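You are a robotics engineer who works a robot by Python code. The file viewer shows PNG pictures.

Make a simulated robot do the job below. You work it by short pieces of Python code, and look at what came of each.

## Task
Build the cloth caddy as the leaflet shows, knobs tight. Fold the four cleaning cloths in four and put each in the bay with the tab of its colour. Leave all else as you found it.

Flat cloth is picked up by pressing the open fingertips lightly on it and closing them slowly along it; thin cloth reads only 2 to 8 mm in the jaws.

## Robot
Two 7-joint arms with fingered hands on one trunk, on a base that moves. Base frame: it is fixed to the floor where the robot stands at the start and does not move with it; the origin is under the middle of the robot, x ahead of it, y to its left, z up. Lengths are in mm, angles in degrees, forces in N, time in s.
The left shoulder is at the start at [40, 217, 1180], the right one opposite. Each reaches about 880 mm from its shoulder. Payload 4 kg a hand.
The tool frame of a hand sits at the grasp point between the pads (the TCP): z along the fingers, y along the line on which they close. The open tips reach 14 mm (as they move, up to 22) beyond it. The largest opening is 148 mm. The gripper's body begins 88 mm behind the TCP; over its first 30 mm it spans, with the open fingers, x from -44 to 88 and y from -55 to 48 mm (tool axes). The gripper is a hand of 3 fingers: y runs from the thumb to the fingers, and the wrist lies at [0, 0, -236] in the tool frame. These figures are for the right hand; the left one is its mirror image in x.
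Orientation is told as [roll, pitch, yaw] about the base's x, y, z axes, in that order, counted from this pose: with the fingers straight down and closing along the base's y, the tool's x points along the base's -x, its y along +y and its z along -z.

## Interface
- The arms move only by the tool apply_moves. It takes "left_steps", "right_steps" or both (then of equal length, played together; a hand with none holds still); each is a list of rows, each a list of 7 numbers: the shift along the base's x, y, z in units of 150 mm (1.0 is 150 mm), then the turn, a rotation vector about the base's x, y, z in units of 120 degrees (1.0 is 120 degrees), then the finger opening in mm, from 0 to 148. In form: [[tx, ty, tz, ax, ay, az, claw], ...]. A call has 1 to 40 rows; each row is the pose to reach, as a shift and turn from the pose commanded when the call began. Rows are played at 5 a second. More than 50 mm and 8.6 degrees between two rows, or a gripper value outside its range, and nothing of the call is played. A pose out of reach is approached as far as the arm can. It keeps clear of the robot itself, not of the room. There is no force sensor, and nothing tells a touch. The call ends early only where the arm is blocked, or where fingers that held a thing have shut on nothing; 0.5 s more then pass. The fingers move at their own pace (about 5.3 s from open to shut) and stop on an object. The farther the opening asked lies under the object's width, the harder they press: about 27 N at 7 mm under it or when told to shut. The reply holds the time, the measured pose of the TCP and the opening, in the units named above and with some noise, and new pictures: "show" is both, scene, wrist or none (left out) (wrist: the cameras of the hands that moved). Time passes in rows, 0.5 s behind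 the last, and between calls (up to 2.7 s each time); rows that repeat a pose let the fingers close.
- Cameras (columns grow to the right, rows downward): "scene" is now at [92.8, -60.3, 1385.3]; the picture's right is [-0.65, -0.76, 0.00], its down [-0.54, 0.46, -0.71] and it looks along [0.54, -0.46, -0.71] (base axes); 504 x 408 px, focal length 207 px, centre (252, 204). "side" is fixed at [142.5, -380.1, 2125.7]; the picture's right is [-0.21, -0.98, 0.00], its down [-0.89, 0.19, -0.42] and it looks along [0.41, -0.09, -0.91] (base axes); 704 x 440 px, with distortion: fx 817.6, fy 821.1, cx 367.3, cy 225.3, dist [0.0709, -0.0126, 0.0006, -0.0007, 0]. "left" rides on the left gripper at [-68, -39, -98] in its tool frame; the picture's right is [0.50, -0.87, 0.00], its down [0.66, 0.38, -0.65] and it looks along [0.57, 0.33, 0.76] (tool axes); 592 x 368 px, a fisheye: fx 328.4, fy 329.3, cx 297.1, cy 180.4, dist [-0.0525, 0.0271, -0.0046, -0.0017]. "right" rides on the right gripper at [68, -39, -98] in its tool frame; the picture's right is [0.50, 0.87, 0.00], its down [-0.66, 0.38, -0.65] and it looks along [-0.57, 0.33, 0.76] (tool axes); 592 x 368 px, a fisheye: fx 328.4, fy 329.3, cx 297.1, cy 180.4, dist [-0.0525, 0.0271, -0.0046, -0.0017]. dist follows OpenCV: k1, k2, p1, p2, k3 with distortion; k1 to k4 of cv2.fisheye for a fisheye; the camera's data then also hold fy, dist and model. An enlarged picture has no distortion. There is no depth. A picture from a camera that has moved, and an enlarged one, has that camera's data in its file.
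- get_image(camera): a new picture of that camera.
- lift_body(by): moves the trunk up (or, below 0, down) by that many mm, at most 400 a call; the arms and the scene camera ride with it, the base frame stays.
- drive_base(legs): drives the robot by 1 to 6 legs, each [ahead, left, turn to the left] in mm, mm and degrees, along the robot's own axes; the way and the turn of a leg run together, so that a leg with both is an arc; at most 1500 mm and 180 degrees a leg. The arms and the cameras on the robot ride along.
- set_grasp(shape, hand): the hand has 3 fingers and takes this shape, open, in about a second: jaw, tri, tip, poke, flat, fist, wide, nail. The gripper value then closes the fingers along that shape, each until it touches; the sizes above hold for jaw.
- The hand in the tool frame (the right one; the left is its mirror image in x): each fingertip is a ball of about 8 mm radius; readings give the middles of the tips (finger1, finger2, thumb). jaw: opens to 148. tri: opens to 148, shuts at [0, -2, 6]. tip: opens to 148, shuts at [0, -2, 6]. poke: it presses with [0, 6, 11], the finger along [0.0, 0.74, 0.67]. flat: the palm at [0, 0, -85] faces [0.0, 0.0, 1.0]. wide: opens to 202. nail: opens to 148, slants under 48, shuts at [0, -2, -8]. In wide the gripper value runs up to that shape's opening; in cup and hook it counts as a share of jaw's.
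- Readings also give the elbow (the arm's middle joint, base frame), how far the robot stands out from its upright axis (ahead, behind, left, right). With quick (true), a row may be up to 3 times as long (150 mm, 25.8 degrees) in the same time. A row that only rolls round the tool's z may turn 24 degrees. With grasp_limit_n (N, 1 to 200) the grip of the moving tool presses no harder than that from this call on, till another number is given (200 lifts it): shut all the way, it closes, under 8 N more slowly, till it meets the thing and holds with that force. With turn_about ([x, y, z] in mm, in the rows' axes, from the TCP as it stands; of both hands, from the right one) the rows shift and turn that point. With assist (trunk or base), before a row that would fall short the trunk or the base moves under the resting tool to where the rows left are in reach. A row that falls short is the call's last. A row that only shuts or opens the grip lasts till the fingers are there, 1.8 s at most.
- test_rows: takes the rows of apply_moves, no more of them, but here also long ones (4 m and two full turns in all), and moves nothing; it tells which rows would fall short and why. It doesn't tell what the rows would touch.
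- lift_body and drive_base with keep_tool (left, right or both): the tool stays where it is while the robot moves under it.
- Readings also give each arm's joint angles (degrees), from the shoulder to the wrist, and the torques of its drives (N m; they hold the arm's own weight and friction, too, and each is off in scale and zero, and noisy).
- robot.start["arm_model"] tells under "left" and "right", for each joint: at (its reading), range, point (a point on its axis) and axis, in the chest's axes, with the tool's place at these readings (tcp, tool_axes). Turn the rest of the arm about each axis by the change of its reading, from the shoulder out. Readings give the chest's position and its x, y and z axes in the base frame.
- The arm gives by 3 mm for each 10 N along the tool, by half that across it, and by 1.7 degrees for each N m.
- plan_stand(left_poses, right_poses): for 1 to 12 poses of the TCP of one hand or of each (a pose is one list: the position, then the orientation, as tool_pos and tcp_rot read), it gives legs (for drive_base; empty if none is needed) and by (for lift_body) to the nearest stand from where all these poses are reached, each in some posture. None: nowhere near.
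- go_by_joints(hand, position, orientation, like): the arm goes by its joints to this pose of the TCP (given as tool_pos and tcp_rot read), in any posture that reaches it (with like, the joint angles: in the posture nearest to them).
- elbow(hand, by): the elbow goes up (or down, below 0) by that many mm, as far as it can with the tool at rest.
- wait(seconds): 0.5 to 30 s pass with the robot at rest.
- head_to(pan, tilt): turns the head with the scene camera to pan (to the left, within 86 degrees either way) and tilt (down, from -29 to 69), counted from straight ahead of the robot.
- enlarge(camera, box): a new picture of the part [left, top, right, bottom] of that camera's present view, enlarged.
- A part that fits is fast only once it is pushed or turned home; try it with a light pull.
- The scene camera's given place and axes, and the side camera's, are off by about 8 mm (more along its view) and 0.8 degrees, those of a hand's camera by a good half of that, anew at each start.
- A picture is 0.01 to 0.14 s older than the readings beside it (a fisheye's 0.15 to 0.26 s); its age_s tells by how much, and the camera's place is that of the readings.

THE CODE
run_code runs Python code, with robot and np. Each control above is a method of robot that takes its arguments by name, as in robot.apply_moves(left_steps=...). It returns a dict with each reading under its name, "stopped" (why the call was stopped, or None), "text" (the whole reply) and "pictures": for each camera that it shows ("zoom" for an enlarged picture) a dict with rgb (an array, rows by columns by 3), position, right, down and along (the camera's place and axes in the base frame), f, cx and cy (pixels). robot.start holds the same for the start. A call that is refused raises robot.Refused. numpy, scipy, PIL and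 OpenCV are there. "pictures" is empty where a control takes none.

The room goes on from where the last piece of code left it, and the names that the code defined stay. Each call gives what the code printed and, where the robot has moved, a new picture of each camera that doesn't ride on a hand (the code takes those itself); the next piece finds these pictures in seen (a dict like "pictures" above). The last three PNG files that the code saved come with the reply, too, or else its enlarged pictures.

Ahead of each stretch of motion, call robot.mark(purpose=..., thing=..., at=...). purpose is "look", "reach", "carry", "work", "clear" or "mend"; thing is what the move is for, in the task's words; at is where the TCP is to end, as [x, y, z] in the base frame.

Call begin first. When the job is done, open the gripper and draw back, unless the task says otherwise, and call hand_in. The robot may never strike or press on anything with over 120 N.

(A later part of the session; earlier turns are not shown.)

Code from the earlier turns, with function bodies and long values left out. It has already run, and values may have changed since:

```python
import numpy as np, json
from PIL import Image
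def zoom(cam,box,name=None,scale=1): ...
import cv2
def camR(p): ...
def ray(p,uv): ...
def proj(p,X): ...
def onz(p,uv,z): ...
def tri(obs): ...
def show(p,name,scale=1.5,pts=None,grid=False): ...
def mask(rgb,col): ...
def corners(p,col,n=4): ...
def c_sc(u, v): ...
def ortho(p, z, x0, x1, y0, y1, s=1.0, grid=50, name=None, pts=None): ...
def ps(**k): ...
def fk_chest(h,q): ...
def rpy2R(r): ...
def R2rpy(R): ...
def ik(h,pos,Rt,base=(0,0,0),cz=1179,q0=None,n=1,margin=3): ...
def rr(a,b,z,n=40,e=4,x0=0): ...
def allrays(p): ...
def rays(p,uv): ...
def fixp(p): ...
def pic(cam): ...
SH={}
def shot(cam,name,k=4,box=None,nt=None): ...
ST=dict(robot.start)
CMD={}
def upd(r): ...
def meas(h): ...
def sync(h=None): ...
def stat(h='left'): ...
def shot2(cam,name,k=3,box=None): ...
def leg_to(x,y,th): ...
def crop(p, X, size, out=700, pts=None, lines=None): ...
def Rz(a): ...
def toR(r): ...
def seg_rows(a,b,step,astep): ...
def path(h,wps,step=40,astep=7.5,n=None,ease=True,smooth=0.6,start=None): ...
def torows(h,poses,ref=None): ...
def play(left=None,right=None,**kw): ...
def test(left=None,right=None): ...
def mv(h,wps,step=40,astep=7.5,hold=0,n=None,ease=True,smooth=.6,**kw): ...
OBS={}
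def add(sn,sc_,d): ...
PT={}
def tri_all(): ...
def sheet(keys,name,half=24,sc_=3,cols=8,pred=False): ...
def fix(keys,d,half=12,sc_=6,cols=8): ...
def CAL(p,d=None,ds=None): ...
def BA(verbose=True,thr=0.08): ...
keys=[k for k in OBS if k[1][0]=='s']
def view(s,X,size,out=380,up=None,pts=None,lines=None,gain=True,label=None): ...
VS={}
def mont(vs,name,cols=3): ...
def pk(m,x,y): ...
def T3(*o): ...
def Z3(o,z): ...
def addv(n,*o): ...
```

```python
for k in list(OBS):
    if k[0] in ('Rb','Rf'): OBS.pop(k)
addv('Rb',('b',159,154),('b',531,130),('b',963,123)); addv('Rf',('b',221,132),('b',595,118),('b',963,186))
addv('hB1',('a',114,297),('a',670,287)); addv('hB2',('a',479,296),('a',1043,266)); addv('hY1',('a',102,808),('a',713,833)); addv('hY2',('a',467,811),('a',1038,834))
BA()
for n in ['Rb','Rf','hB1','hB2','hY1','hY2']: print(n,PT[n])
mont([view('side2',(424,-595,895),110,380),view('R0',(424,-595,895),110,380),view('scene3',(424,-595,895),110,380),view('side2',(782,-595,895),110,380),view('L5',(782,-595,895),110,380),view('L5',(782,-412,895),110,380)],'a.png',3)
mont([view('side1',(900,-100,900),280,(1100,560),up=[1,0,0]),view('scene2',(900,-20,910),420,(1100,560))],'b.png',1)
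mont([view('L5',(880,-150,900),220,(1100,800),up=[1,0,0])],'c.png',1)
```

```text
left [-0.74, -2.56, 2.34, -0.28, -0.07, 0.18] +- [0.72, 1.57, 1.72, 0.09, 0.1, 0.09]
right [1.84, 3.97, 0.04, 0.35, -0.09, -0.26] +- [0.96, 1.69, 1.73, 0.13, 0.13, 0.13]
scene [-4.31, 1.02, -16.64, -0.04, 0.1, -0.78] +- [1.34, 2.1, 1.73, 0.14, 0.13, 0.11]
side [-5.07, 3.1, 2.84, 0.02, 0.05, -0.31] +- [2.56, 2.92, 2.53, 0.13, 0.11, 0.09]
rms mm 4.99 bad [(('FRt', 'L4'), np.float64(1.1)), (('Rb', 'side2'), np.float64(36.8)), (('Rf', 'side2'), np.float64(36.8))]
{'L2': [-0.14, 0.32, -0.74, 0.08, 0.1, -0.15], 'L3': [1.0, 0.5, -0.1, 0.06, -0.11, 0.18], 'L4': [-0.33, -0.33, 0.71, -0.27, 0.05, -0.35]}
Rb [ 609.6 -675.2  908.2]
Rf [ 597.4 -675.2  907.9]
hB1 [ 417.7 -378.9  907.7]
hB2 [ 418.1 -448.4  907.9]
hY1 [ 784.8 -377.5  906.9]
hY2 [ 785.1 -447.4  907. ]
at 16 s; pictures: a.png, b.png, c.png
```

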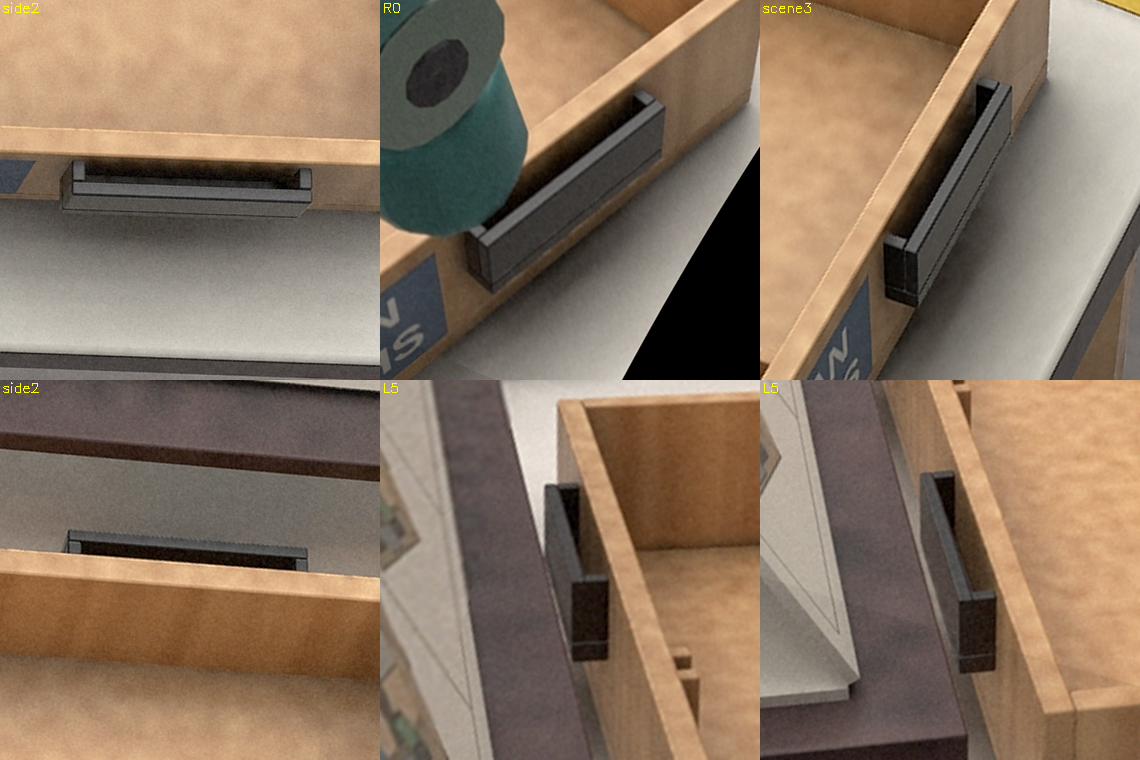

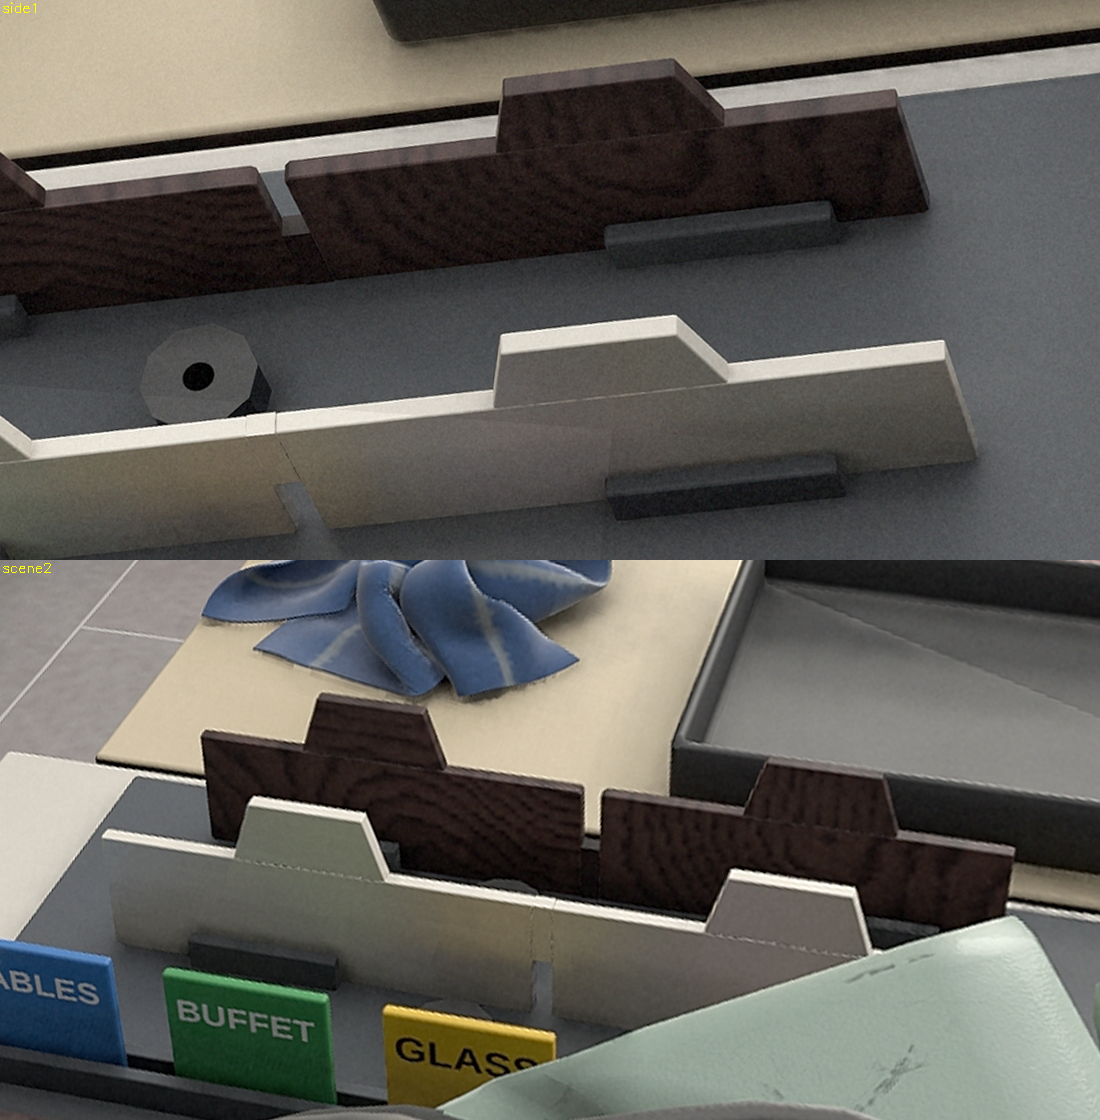

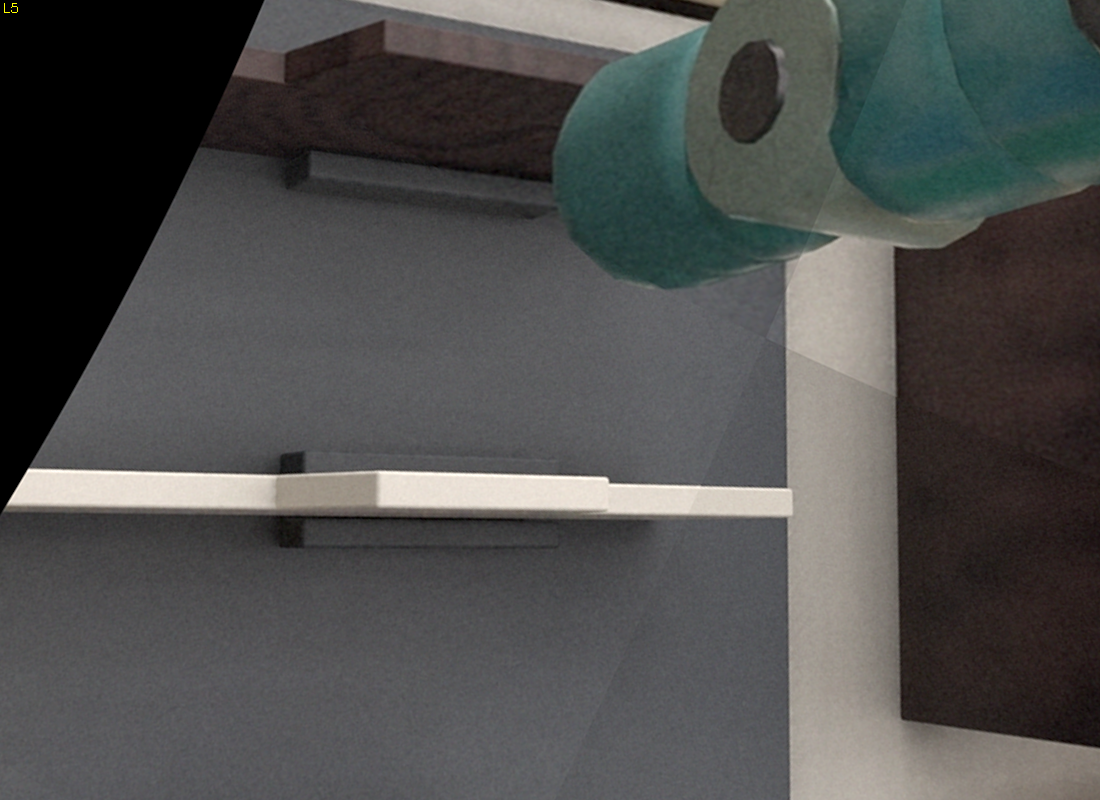

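```python
for k in list(OBS):
    if k[0] in ('Rb','Rf'): OBS.pop(k)
addv('hG1',('a',72,194),('a',487,255),('a',918,264)); addv('hG2',('a',312,201),('a',665,106),('a',1012,88))
addv('hP1',('a',68,530),('a',571,582)); addv('hP2',('a',307,548),('a',545,485)); addv('hY1',('a',959,600)); addv('hY2',('a',920,472))
addv('dR',('b',898,102),('b',1014,853)); addv('dnR',('b',289,177),('b',602,797)); addv('dnL',('b',258,181),('b',583,792)); addv('deR',('b',505,92),('b',768,764),('c',385,53))
addv('dnb',('b',284,236),('b',582,850))
addv('wR',('b',946,357),('c',792,516)); addv('wRf',('b',944,341),('c',792,490)); addv('we1',('b',501,352),('b',728,880),('c',378,507)); addv('we1f',('b',500,335),('c',378,471)); addv('we2',('b',678,333),('b',855,897),('c',608,511))
addv('wm1',('b',247,433),('b',532,906)); addv('wm2',('b',275,430),('b',552,909))
one={n:proj(CAL(SH[pk(*a)[0]['src']]),pk(*a)[0]['position']+100*rays(*pk(*a)))[0] for n,a in dict(dL=('b',202,738),wL=('b',103,838),dRb=('b',929,210),wRb=('b',976,458),wnb=('b',290,483)).items()}
BA()
for n in ['hB1','hB2','hG1','hG2','hY1','hY2','hP1','hP2','dR','dnR','dnL','deR','dnb','wR','wRf','we1','we1f','we2','wm1','wm2']: print(n,PT[n])
def onplane(p,uv,P0,n):
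    o,d=ray(p,uv); return o+d*np.dot(np.array(P0)-o,n)/np.dot(d,n)
print('dL',onz(CAL(SH['scene2']),one['dL'],PT['dR'][2]),'wL',onz(CAL(SH['scene2']),one['wL'],PT['wR'][2]))
print('dRb',onplane(CAL(SH['side1']),one['dRb'],PT['dR'],[1,0,0]),'wRb',onplane(CAL(SH['side1']),one['wRb'],PT['wR'],[1,0,0]),'wnb',onplane(CAL(SH['side1']),one['wnb'],PT['wm1'],[1,0,0]))
_view=view
def view(s,X,size,out=380,**k):
    q=_view(s,X,size,out,**k); q['par']=CAL(SH[s]) if isinstance(s,str) else s; return q
def addv(n,*o):
    for a in o:
        q,uv=pk(*a); OBS[(n,q['src'])]=proj(q['par'],q['position']+100*rays(q,uv))[0]
mont([view('L3',(602,-676,895),70),view('L4',(602,-676,895),70),view('side2',(602,-676,895),70)],'a.png')
```

```text
left [-0.57, -2.38, 2.44, -0.21, -0.12, 0.14] +- [0.71, 1.58, 1.73, 0.08, 0.1, 0.09]
right [0.9, 4.23, 0.65, 0.33, -0.0, -0.29] +- [0.98, 1.69, 1.73, 0.13, 0.13, 0.13]
scene [-3.91, 0.31, -15.62, -0.08, 0.01, -0.82] +- [1.33, 2.06, 1.7, 0.13, 0.12, 0.11]
side [-6.73, 1.29, 2.99, -0.02, 0.1, -0.45] +- [2.53, 2.77, 2.5, 0.12, 0.11, 0.08]
rms mm 0.27 bad []
{'L1': [0.23, -0.8, 0.16, -0.09, -0.06, 0.07], 'L2': [-0.15, 0.21, -0.53, 0.11, 0.08, -0.2], 'L4': [-0.11, -0.39, 0.49, -0.2, 0.04, -0.25], 'L5': [0.04, -0.01, -0.05, 0.09, 0.15, 0.18]}
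hB1 [ 418.5 -379.   907.6]
hB2 [ 419.2 -448.5  907.3]
hG1 [ 420.3 -559.5  903. ]
hG2 [ 420.5 -629.   907.6]
hY1 [ 785.5 -376.8  907.1]
hY2 [ 785.8 -446.6  907.2]
hP1 [ 786.5 -557.   907.4]
hP2 [ 786.7 -626.7  907.7]
dR [ 933.  -192.1  912.2]
dnR [933.9 -32.4 909.4]
dnL [932.3 -24.8 911.6]
deR [932.7 -96.2 937.1]
dnb [932.9 -24.2 883. ]
wR [ 857.4 -201.7  911.3]
wRf [ 862.6 -201.6  911.3]
we1 [857.5 -95.7 937.1]
we1f [863.2 -95.6 937.1]
we2 [ 857.4 -139.9  937.1]
wm1 [858.5 -23.8 910.3]
wm2 [858.3 -31.2 910.5]
dL [930.1 134.1 912.2] wL [857.  145.2 911.3]
dRb [ 933.  -191.5  859.2] wRb [ 857.4 -201.2  860.1] wnb [858.5 -27.7 882.9]
at 16 s; pictures: a.png
```

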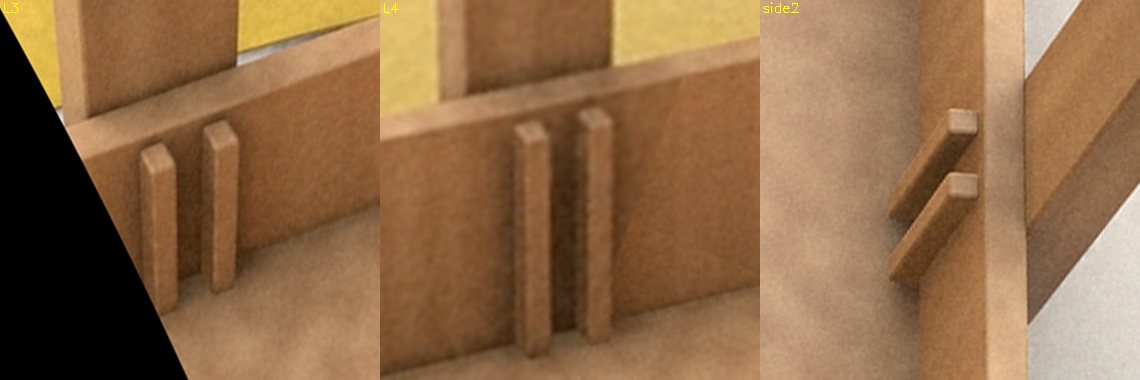

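```python
addv('Rb',('a',158,153),('a',531,130),('a',962,121)); addv('Rf',('a',220,132),('a',595,118),('a',962,184))
OBS.pop(('hG1','R0')); BA(False); print(PT['Rb'],PT['Rf'],PT['hG1'])
print(ST['left_fingertips'],ST['left_grip_width'])
pa=path('left',[((890,-10,1030),90,36),((938,-2,975),90,36)],step=22); pa=[[p,r_,36.] for p,r_,g in pa]
play(left=pa); stat(); print(ST['left_fingertips'])
shot2('left','L6',3); print(ST['left_fingertips'])
Image.fromarray(SH['L6']['rgb']).resize((1184,736),Image.LANCZOS).save('a.png')
```

```text
[ 609.2 -674.6  911. ] [ 597.  -674.6  910.7] [ 419.9 -559.6  903.4]
[[-59.5, 34.4, 6.7], [58.4, 34.2, 5.4], [0.3, -68.0, 5.6]] 118.5
left t 19.4 pos [939.5, -0.9, 975.6] rot [0.0, -0.1, 89.9] w 37.5 q [87.3, 115.7, -81.9, 66.2, -130.9, 117.6, -14.6] stopped None
[[-21.7, 12.6, 6.0], [22.4, 12.8, 6.0], [0.2, -26.2, 6.9]]
[[-21.7, 12.6, 6.0], [22.4, 12.8, 6.0], [0.2, -26.2, 6.9]]
at 19 s; pictures: scene, side, a.png
```

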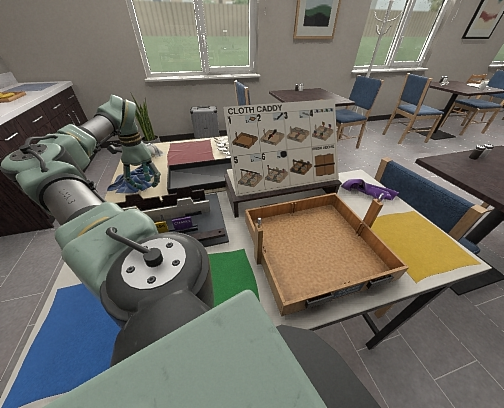

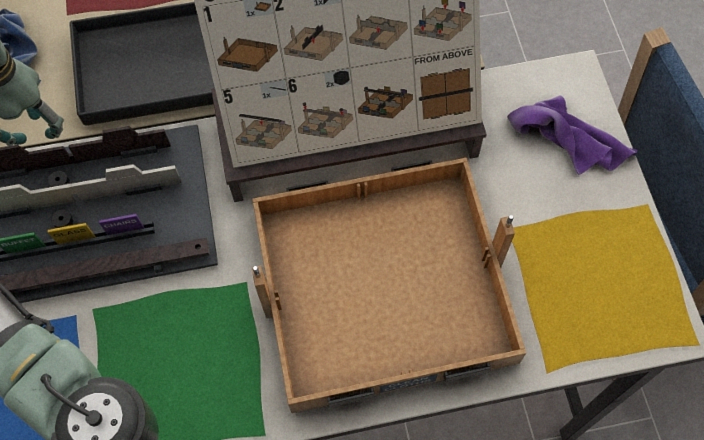

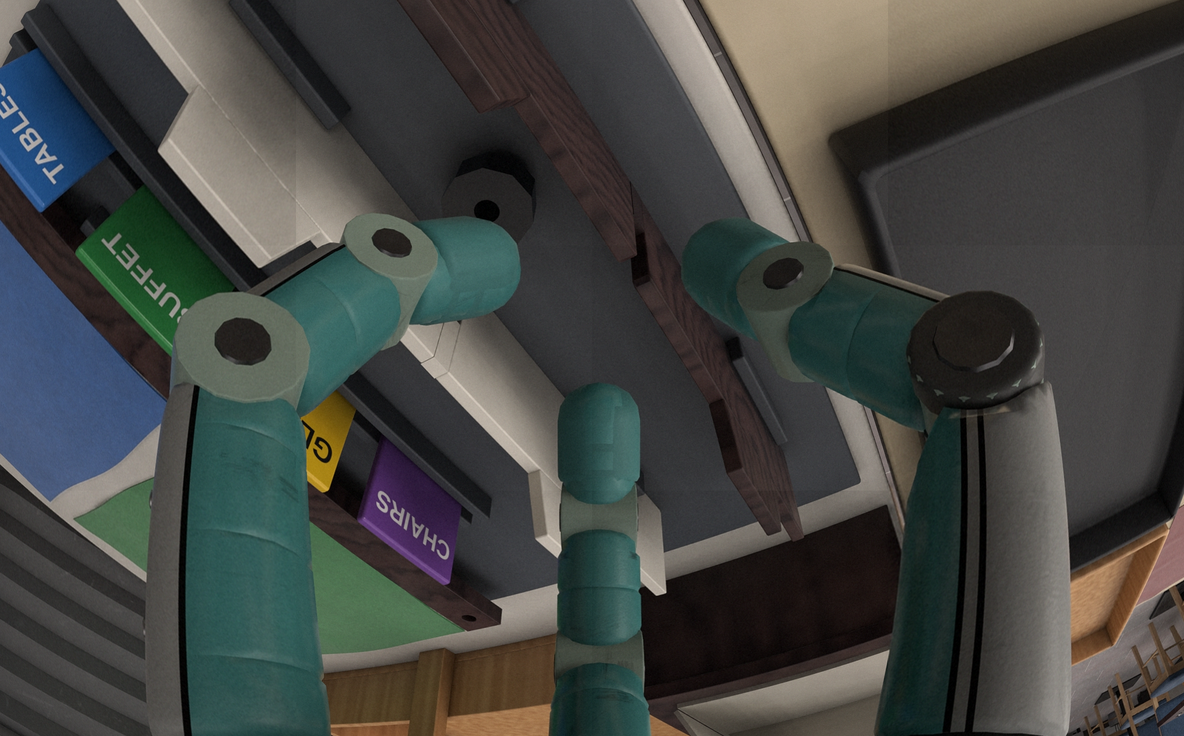

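```python
CAMT={'left':np.array([-68,-39,-98.]),'right':np.array([68,-39,-98.])}
for i in range(3):
    r=robot.get_image(camera='left'); p=r['pictures']['left']; print(p['position'],np.round(p['along'],4).tolist(),[k for k in r if k!='pictures'])
for n in ['L0','L1','L2','L3','L4','L5','L6']:
    s=SH[n]; Rt=rpy2R(s['st']['left_tcp_rot']); print(n,np.round(Rt.T@(s['position']-s['st']['left_tool_pos']),2).tolist(),np.round(Rt.T@s['along'],4).tolist())
def predict(s,names):
    ks=[]
    for n in names:
        uv=proj(CAL(SH[s]),PT[n])[0]; H,W=SH[s]['rgb'].shape[:2]
        if 5<uv[0]<W-5 and 5<uv[1]<H-5: OBS[(n,s)]=uv; ks.append((n,s))
    return ks
keys=predict('L6',['dR','dnR','dnL','deR','wRf','we1','we1f','barHR','bNR','gNL','bFR','gFR','pLbl','BLb' ][:-1])
sheet(keys,'a.png',half=24,sc_=3); print(keys)
```

```text
[ 978.8   67.5 1074.4] [-0.3263, -0.5636, -0.7588] ['stopped', 'text', 'taken']
[ 978.8   67.5 1074.4] [-0.3263, -0.5636, -0.7588] ['stopped', 'text', 'taken']
[ 978.8   67.5 1074.4] [-0.3263, -0.5636, -0.7588] ['stopped', 'text', 'taken']
L0 [-67.9, -38.77, -98.63] [0.5654, 0.3268, 0.7573]
L1 [-67.58, -39.17, -98.63] [0.5656, 0.3269, 0.757]
L2 [-67.66, -39.31, -98.6] [0.5674, 0.3269, 0.7557]
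L3 [-68.09, -38.89, -98.52] [0.5658, 0.327, 0.757]
L4 [-68.52, -38.99, -98.65] [0.5649, 0.3256, 0.7582]
L5 [-68.68, -39.04, -98.67] [0.5665, 0.3255, 0.7571]
L6 [-68.64, -39.18, -98.68] [0.5655, 0.3253, 0.7578]
[('dR', 'L6'), ('dnR', 'L6'), ('dnL', 'L6'), ('deR', 'L6'), ('wRf', 'L6'), ('we1', 'L6'), ('we1f', 'L6'), ('barHR', 'L6'), ('bNR', 'L6'), ('gNL', 'L6'), ('bFR', 'L6'), ('gFR', 'L6')]
at 19 s; pictures: a.png
```

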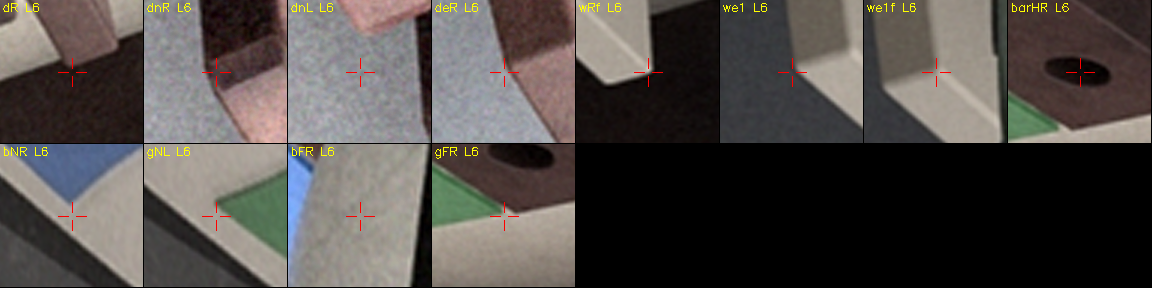

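```python
fix(keys,dict(enumerate([(70,66),(218,95),(362,35),(510,73),(652,70),(796,69),(938,56),(1078,71),(72,206),(215,202),None,(503,212)])),half=24,sc_=3)
BA()
for n in ['dR','dnR','dnL','deR','wR','wRf','we1','we1f','F1','F2','B1','B2','Lf','Lb','Rf','Rb','sL','sR']: print(n,PT[n])
CMD['left'][0]=CMD['left'][0]+np.array([1.1,.8,.7])
p=CAL(SH['L6']); ortho(p,911,880,990,-200,80,4,10,'a.png');
```

```text
left [-0.87, -2.52, 2.55, -0.22, -0.09, 0.1] +- [0.67, 1.56, 1.72, 0.07, 0.09, 0.08]
right [1.31, 4.01, 0.66, 0.32, -0.05, -0.33] +- [0.93, 1.68, 1.73, 0.13, 0.12, 0.13]
scene [-4.14, 0.7, -16.06, -0.05, 0.04, -0.83] +- [1.26, 2.03, 1.69, 0.12, 0.11, 0.1]
side [-7.87, 1.14, 2.47, -0.03, 0.15, -0.46] +- [2.17, 2.6, 2.44, 0.11, 0.09, 0.08]
rms mm 0.31 bad [(('dnR', 'scene2'), np.float64(1.2)), (('dnL', 'scene2'), np.float64(1.1))]
{'L1': [0.08, -0.79, 0.13, -0.11, -0.04, 0.03], 'L2': [-0.15, 0.21, -0.58, 0.1, 0.08, -0.2], 'L4': [-0.07, -0.36, 0.55, -0.28, 0.01, -0.35]}
dR [ 932.9 -191.9  911.7]
dnR [933.  -33.1 910.9]
dnL [933.  -23.8 909.9]
deR [932.7 -96.2 937.3]
wR [ 857.3 -201.7  911.3]
wRf [ 862.7 -201.7  911.2]
we1 [857.5 -95.7 937.1]
we1f [863.2 -95.6 936.1]
F1 [ 440.2 -497.5  909.1]
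F2 [ 440.1 -509.9  909. ]
B1 [ 764.5 -495.6  910. ]
B2 [ 765.  -508.1  909.4]
Lf [ 595.5 -330.6  908.2]
Lb [ 607.9 -330.6  908.2]
Rf [ 597.3 -674.6  910.6]
Rb [ 609.5 -674.6  910.9]
sL [ 601.8 -311.8 1031.9]
sR [ 604.  -692.4 1034. ]
at 19 s; pictures: a.png
```

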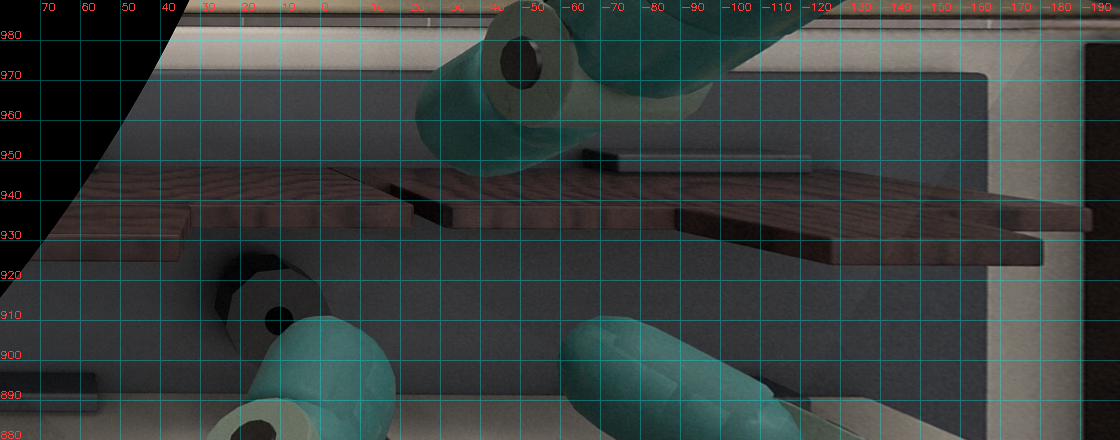

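```python
robot.mark(purpose='reach',thing='dark divider',at=[932.3,-2,904])
mv('left',[((932.6,-2,930),90,36),((932.3,-2,904),90,30)],step=20)
mv('left',[(None,None,0)],n=1,hold=2); print(ST['left_fingertips'])
shot2('left','L7',3)
Image.fromarray(SH['L7']['rgb']).resize((1184,736),Image.LANCZOS).save('a.png')
```

```text
left t 21.2 pos [932.7, -2.0, 903.8] rot [0.0, -0.1, 89.9] w 30.0 q [100.1, 117.3, -98.2, 68.8, -129.3, 108.1, -8.2] stopped None
left t 23.4 pos [932.8, -2.1, 903.6] rot [0.0, -0.1, 89.9] w 7.2 q [100.2, 117.3, -98.3, 68.8, -129.3, 108.1, -8.2] stopped None
[[-5.8, 4.3, 4.1], [3.6, 5.2, 3.8], [0.3, -10.9, 5.3]]
at 23 s; pictures: scene, side, a.png
```

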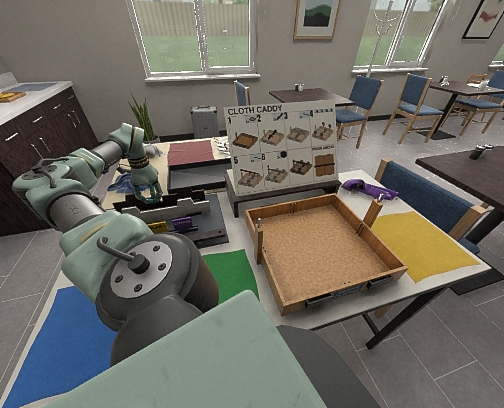

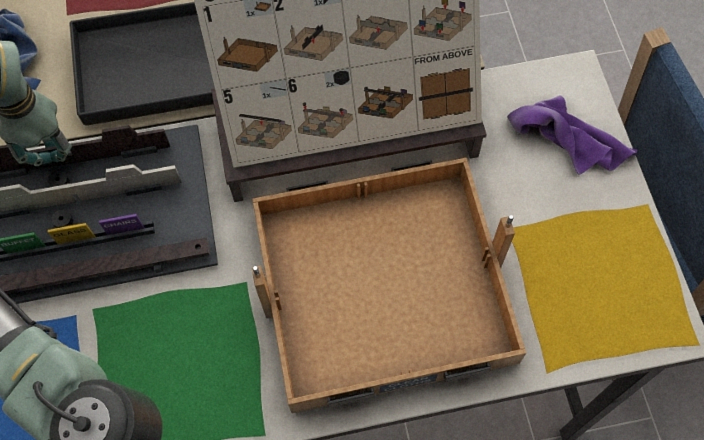

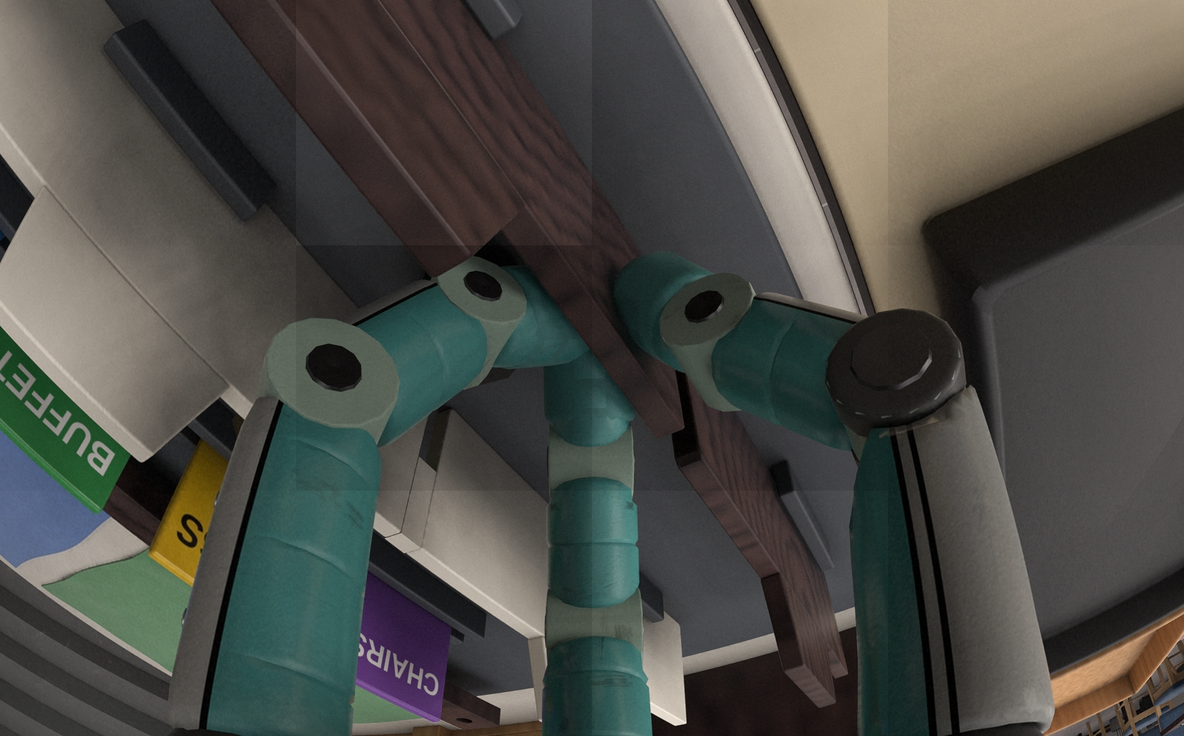

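```python
robot.mark(purpose='carry',thing='dark divider',at=[626,-499,906])
mv('left',[((932.3,-2,925),None,None,8),((925,-2,1000),None,None,20)]); print(ST['left_fingertips'])
shot2('left','L8',3); shot2('side','side3',5,[0,0,220,200]); shot2('scene','scene4',5,[90,110,230,230])
Image.fromarray(SH['L8']['rgb']).resize((1184,736),Image.LANCZOS).save('a.png')
mont([view('side3',(930,-80,985),300,(1000,450),up=[1,0,0]),view('scene4',(930,-28,985),400,(1000,450))],'b.png',1)
```

```text
left t 25.7 pos [925.1, -2.3, 1000.1] rot [0.0, -0.1, 89.9] w 7.2 q [83.8, 117.9, -77.1, 70.9, -131.4, 121.1, -13.8] stopped None
[[-5.8, 4.3, 4.1], [3.6, 5.2, 3.8], [0.3, -10.9, 5.3]]
at 26 s; pictures: scene, side, a.png, b.png
```

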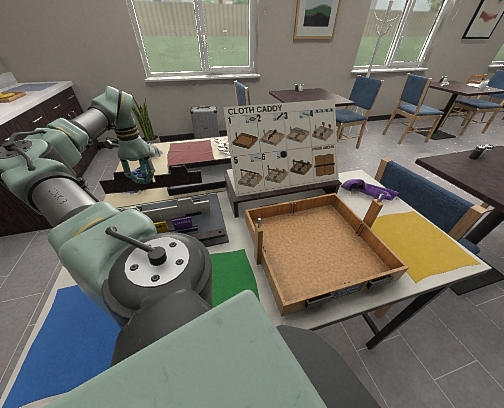

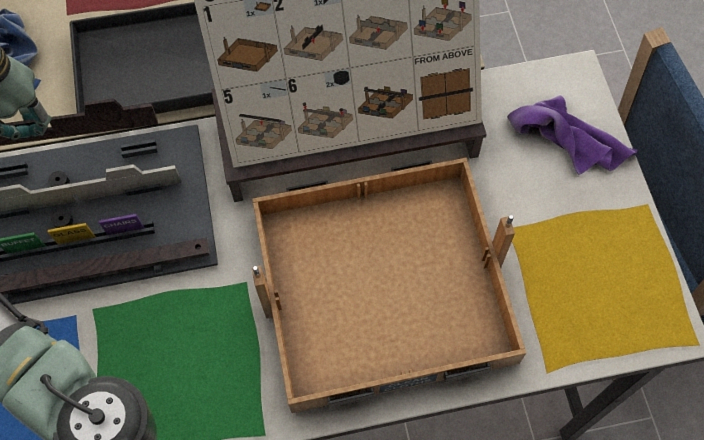

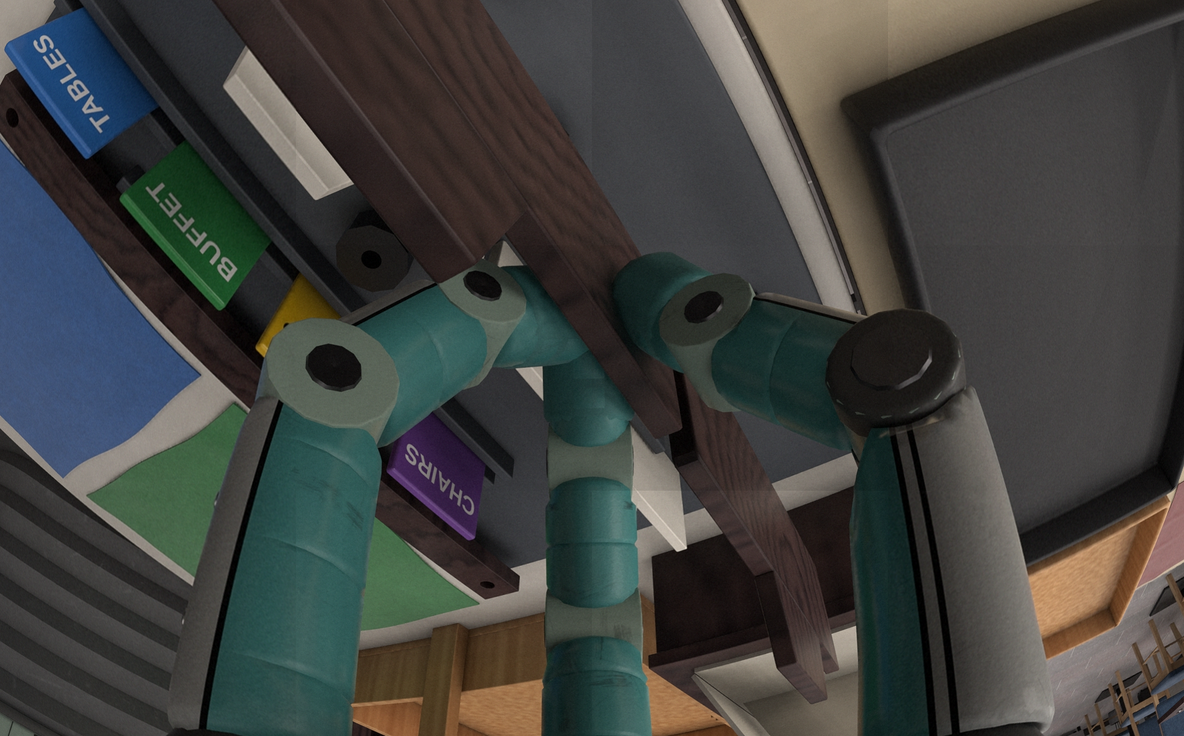

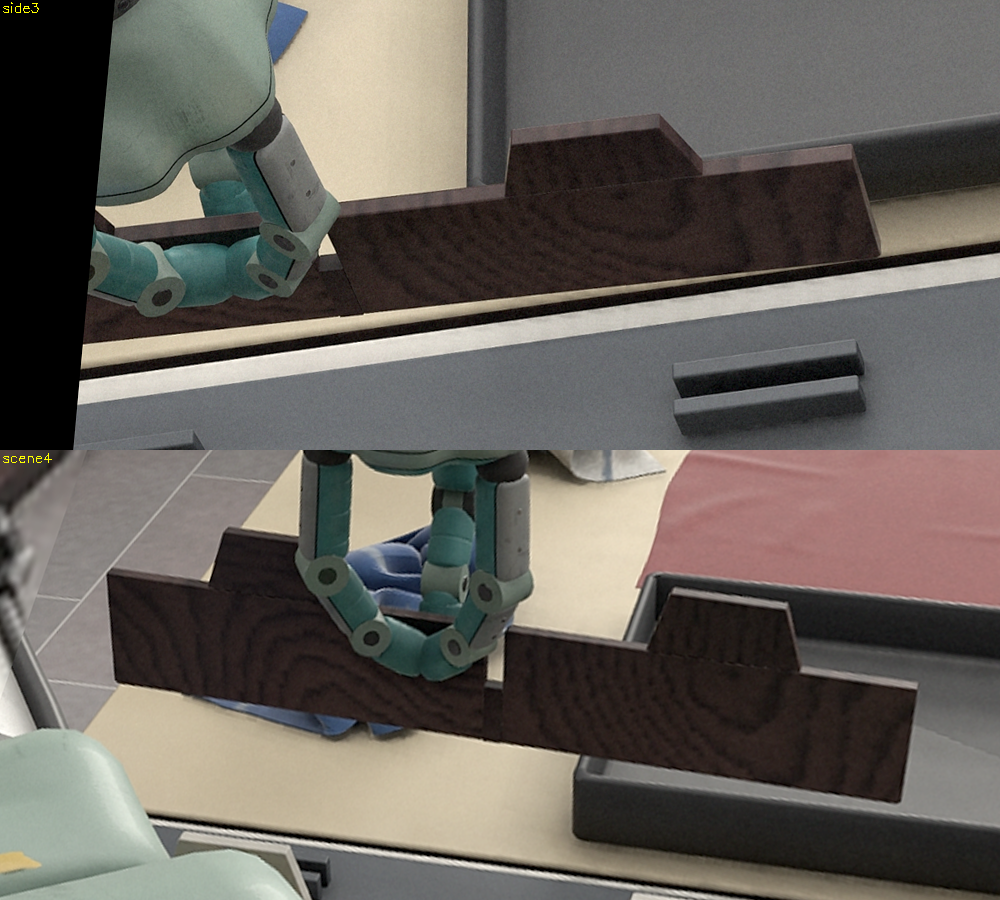

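```python
pa=path('left',[((790,-60,1015),90,None),((725,-200,1015),88,None),((715,-330,1010),78,None),((680,-450,1000),52,None),((640,-495,990),18,None),((628.8,-499.3,972),0.35,None)],step=32,astep=6)
play(left=pa); stat(); print(ST['left_fingertips'])
shot2('left','L9',3); shot2('side','side4',5,[300,140,460,420]); shot2('scene','scene5',5,[240,170,420,320])
mont([view('side4',(440,-504,915),90),view('scene5',(440,-504,915),90),view('L9',(440,-504,915),90),view('side4',(765,-502,915),90),view('scene5',(765,-502,915),90),view('L9',(600,-502,915),200)],'b.png',3)
```

```text
STOPPED stopped in row 14 (left hand): the held thing left the tool; the commanded pose is now the measured one
left t 29.2 pos [717.3, -295.1, 1011.9] rot [0.2, -0.3, 80.5] w 0.0 q [95.2, 95.6, -79.9, 119.7, -130.0, 130.5, 42.7] stopped stopped in row 14 (left hand): the held thing left the tool; the commanded pose is now the measured one
[[-7.5, 2.8, 6.4], [5.9, 4.1, 6.8], [-0.7, -7.9, 6.1]]
at 29 s; pictures: scene, side, b.png
```

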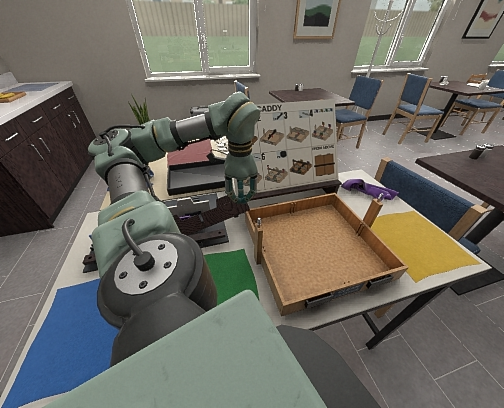

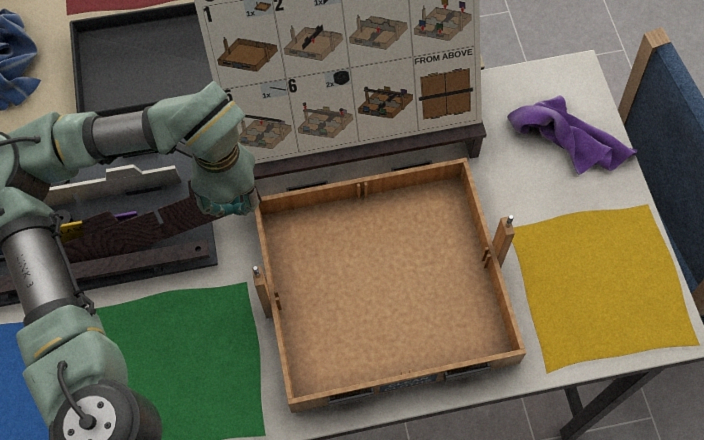

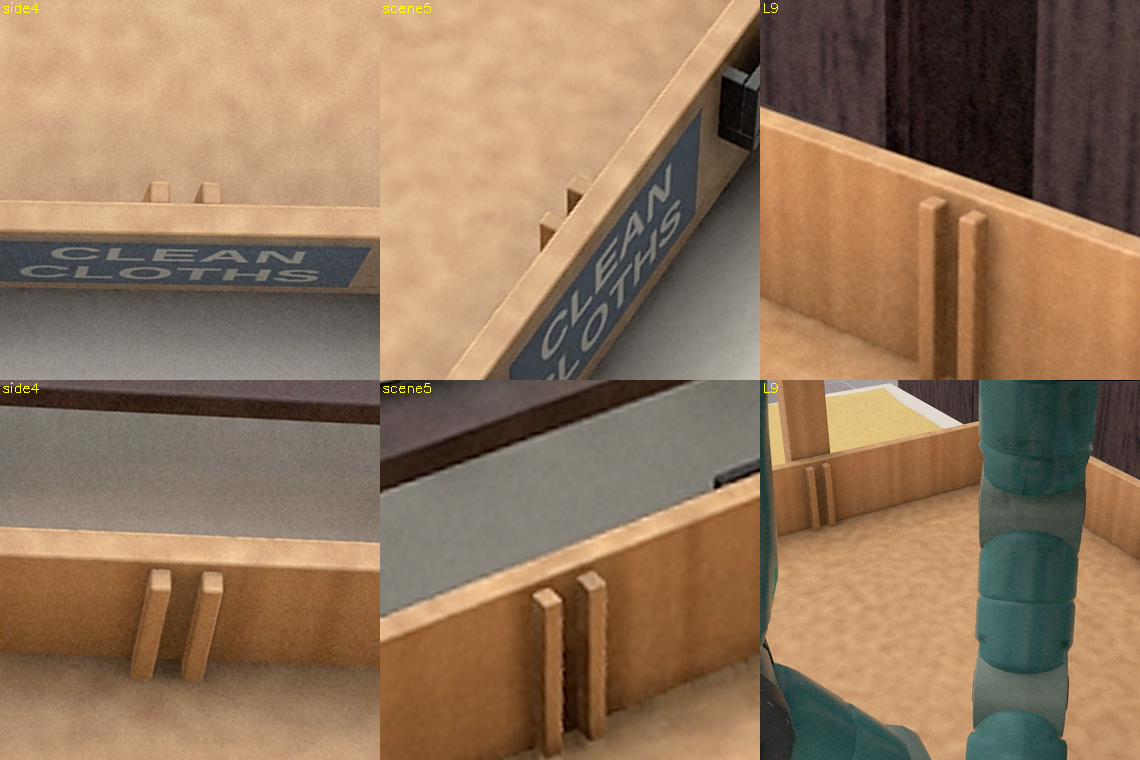

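```python
shot2('side','side5',5,[0,100,280,330]); shot2('scene','scene6',5,[70,150,280,280])
mont([view('side5',(780,-110,890),380,(1100,700),up=[1,0,0])],'a.png',1)
mont([view('scene6',(780,-110,890),420,(1100,600))],'b.png',1)
Image.fromarray(SH['L9']['rgb']).resize((1184,736),Image.LANCZOS).save('c.png')
```

```text
at 29 s; pictures: a.png, b.png, c.png
```

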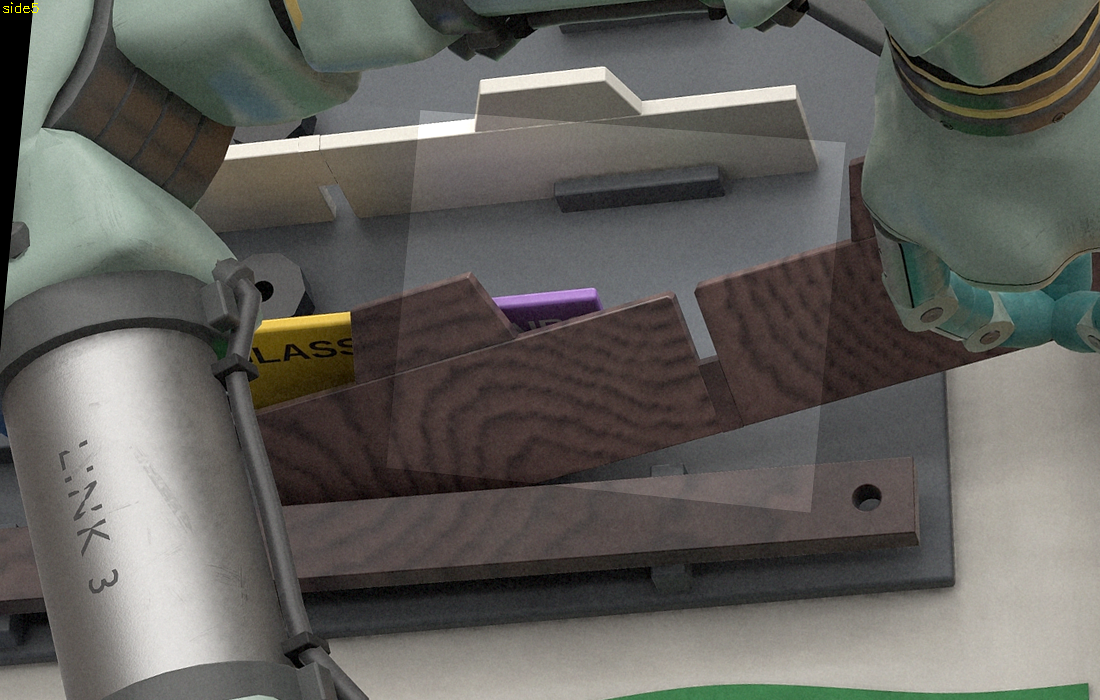

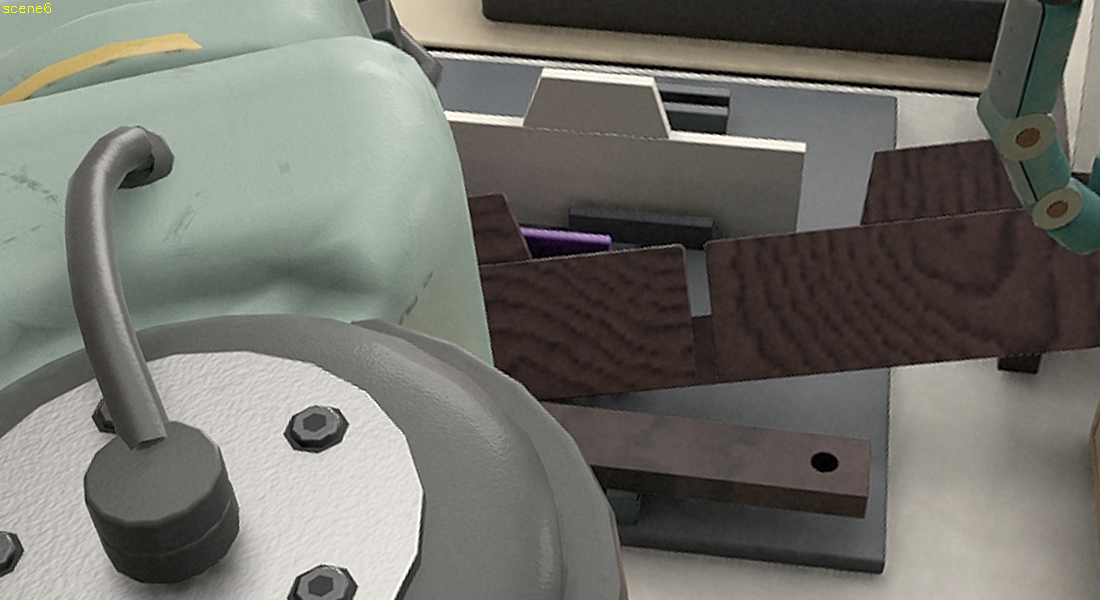

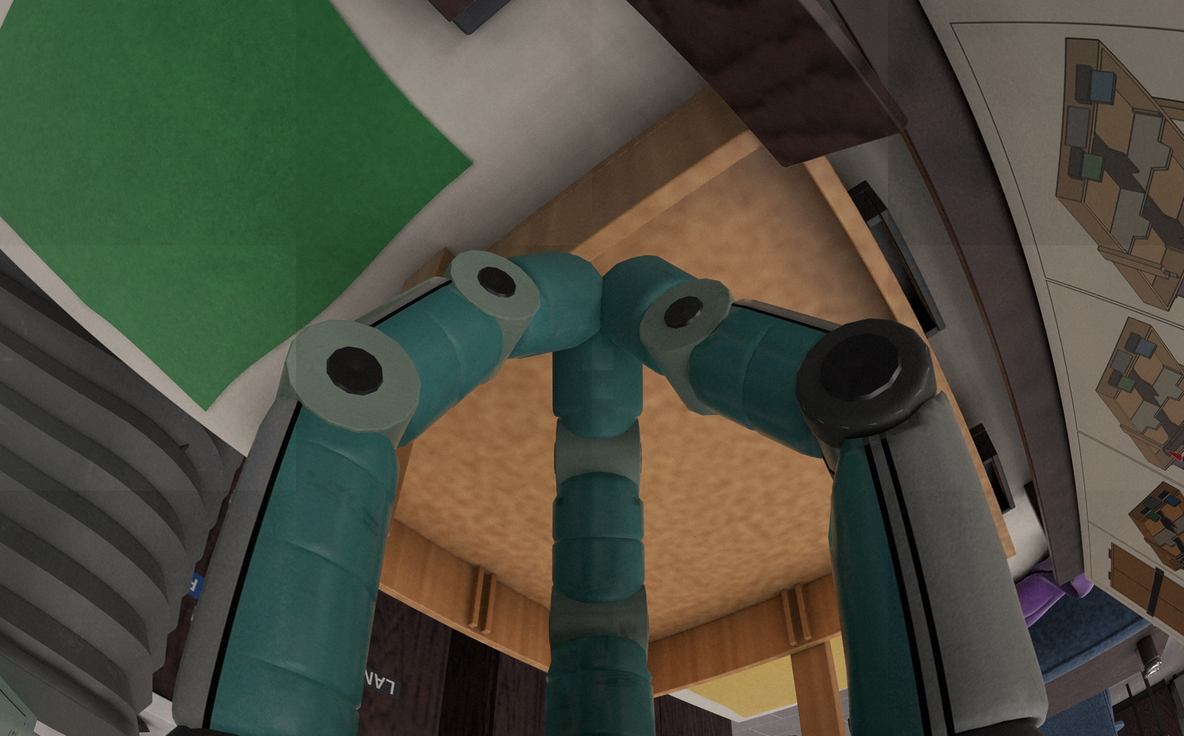

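```python
shot2('side','side6',5,[180,0,540,420])
def shift(sa,sb,X,size):
    a=view(sa,X,size,200,up=[1,0,0])['raw']; b=view(sb,X,size,200,up=[1,0,0])['raw']
    ga=cv2.cvtColor(a,cv2.COLOR_RGB2GRAY).astype(np.float32); gb=cv2.cvtColor(b,cv2.COLOR_RGB2GRAY).astype(np.float32)
    ga=cv2.GaussianBlur(ga,(0,0),1.2); gb=cv2.GaussianBlur(gb,(0,0),1.2)
    m=cv2.matchTemplate(gb,ga[40:160,40:160],cv2.TM_CCOEFF_NORMED); _,mx,_,(x,y)=cv2.minMaxLoc(m)
    def sub(a,b,c): return 0.5*(a-c)/(a-2*b+c) if a-2*b+c<0 else 0
    dx=sub(*m[y,x-1:x+2]) if 0<x<80 else 0; dy=sub(*m[y-1:y+2,x]) if 0<y<80 else 0
    return np.round([-(y+dy-40)*size/200,-(x+dx-40)*size/200,mx],2).tolist()
for n,X,sz,a,b in [('leaf5',(835,-400,1000),80,'side0','side6'),('leaf7',(835,-680,1000),80,'side0','side6'),('trayBR',PT['BRt'],50,'side2','side6'),('trayFL',PT['FLt'],50,'side2','side6'),('stud',PT['sL'],40,'side2','side6'),('bar',PT['barHR'],50,'side1','side5'),('white',PT['we2'],50,'side1','side5'),('board',(697,-245,858),50,'side1','side5')]:
    print(n,shift(a,b,X,sz))
mont([view('side1',(790,-60,910),180,(550,400),up=[1,0,0]),view('side5',(790,-60,910),180,(550,400),up=[1,0,0]),view('side0',(830,-320,960),160,(550,400),up=[1,0,0]),view('side6',(830,-320,960),160,(550,400),up=[1,0,0])],'a.png',2)
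for p_,r_,g in pa[:15]: print(p_,R2rpy(r_)[2].round(1),g)
```

```text
leaf5 [-0.01, -0.05, 1.0]
leaf7 [0.04, 0.01, 1.0]
trayBR [-0.02, 0.01, 1.0]
trayFL [-0.07, 0.03, 0.99]
stud [0.05, -0.01, 0.97]
bar [-3.65, -0.04, 0.95]
white [0.08, -0.1, 0.96]
board [-0.13, 0.08, 0.99]
[ 912.9   -7.2 1001.3] 90.0 0.0
[ 891.   -16.6 1003.8] 90.0 0.0
[ 863.5  -28.4 1006.8] 90.0 0.0
[ 835.2  -40.6 1010. ] 90.0 0.0
[ 807.7  -53.5 1013. ] 90.0 0.0
[ 786.1  -72.7 1014.7] 89.8 0.0
[ 771.7  -99.4 1015. ] 89.4 0.0
[ 758.7 -127.5 1015. ] 89.0 0.0
[ 745.6 -155.6 1015. ] 88.6 0.0
[ 733.2 -183.8 1014.9] 88.2 0.0
[ 724.9 -213.1 1014.4] 87.0 0.0
[ 721.7 -243.7 1013.3] 84.6 0.0
[ 719.3 -274.6 1012.1] 82.3 0.0
[ 716.8 -305.3 1010.9] 79.9 0.0
[ 712.6 -334.8 1009.4] 76.8 0.0
at 29 s; pictures: a.png
```

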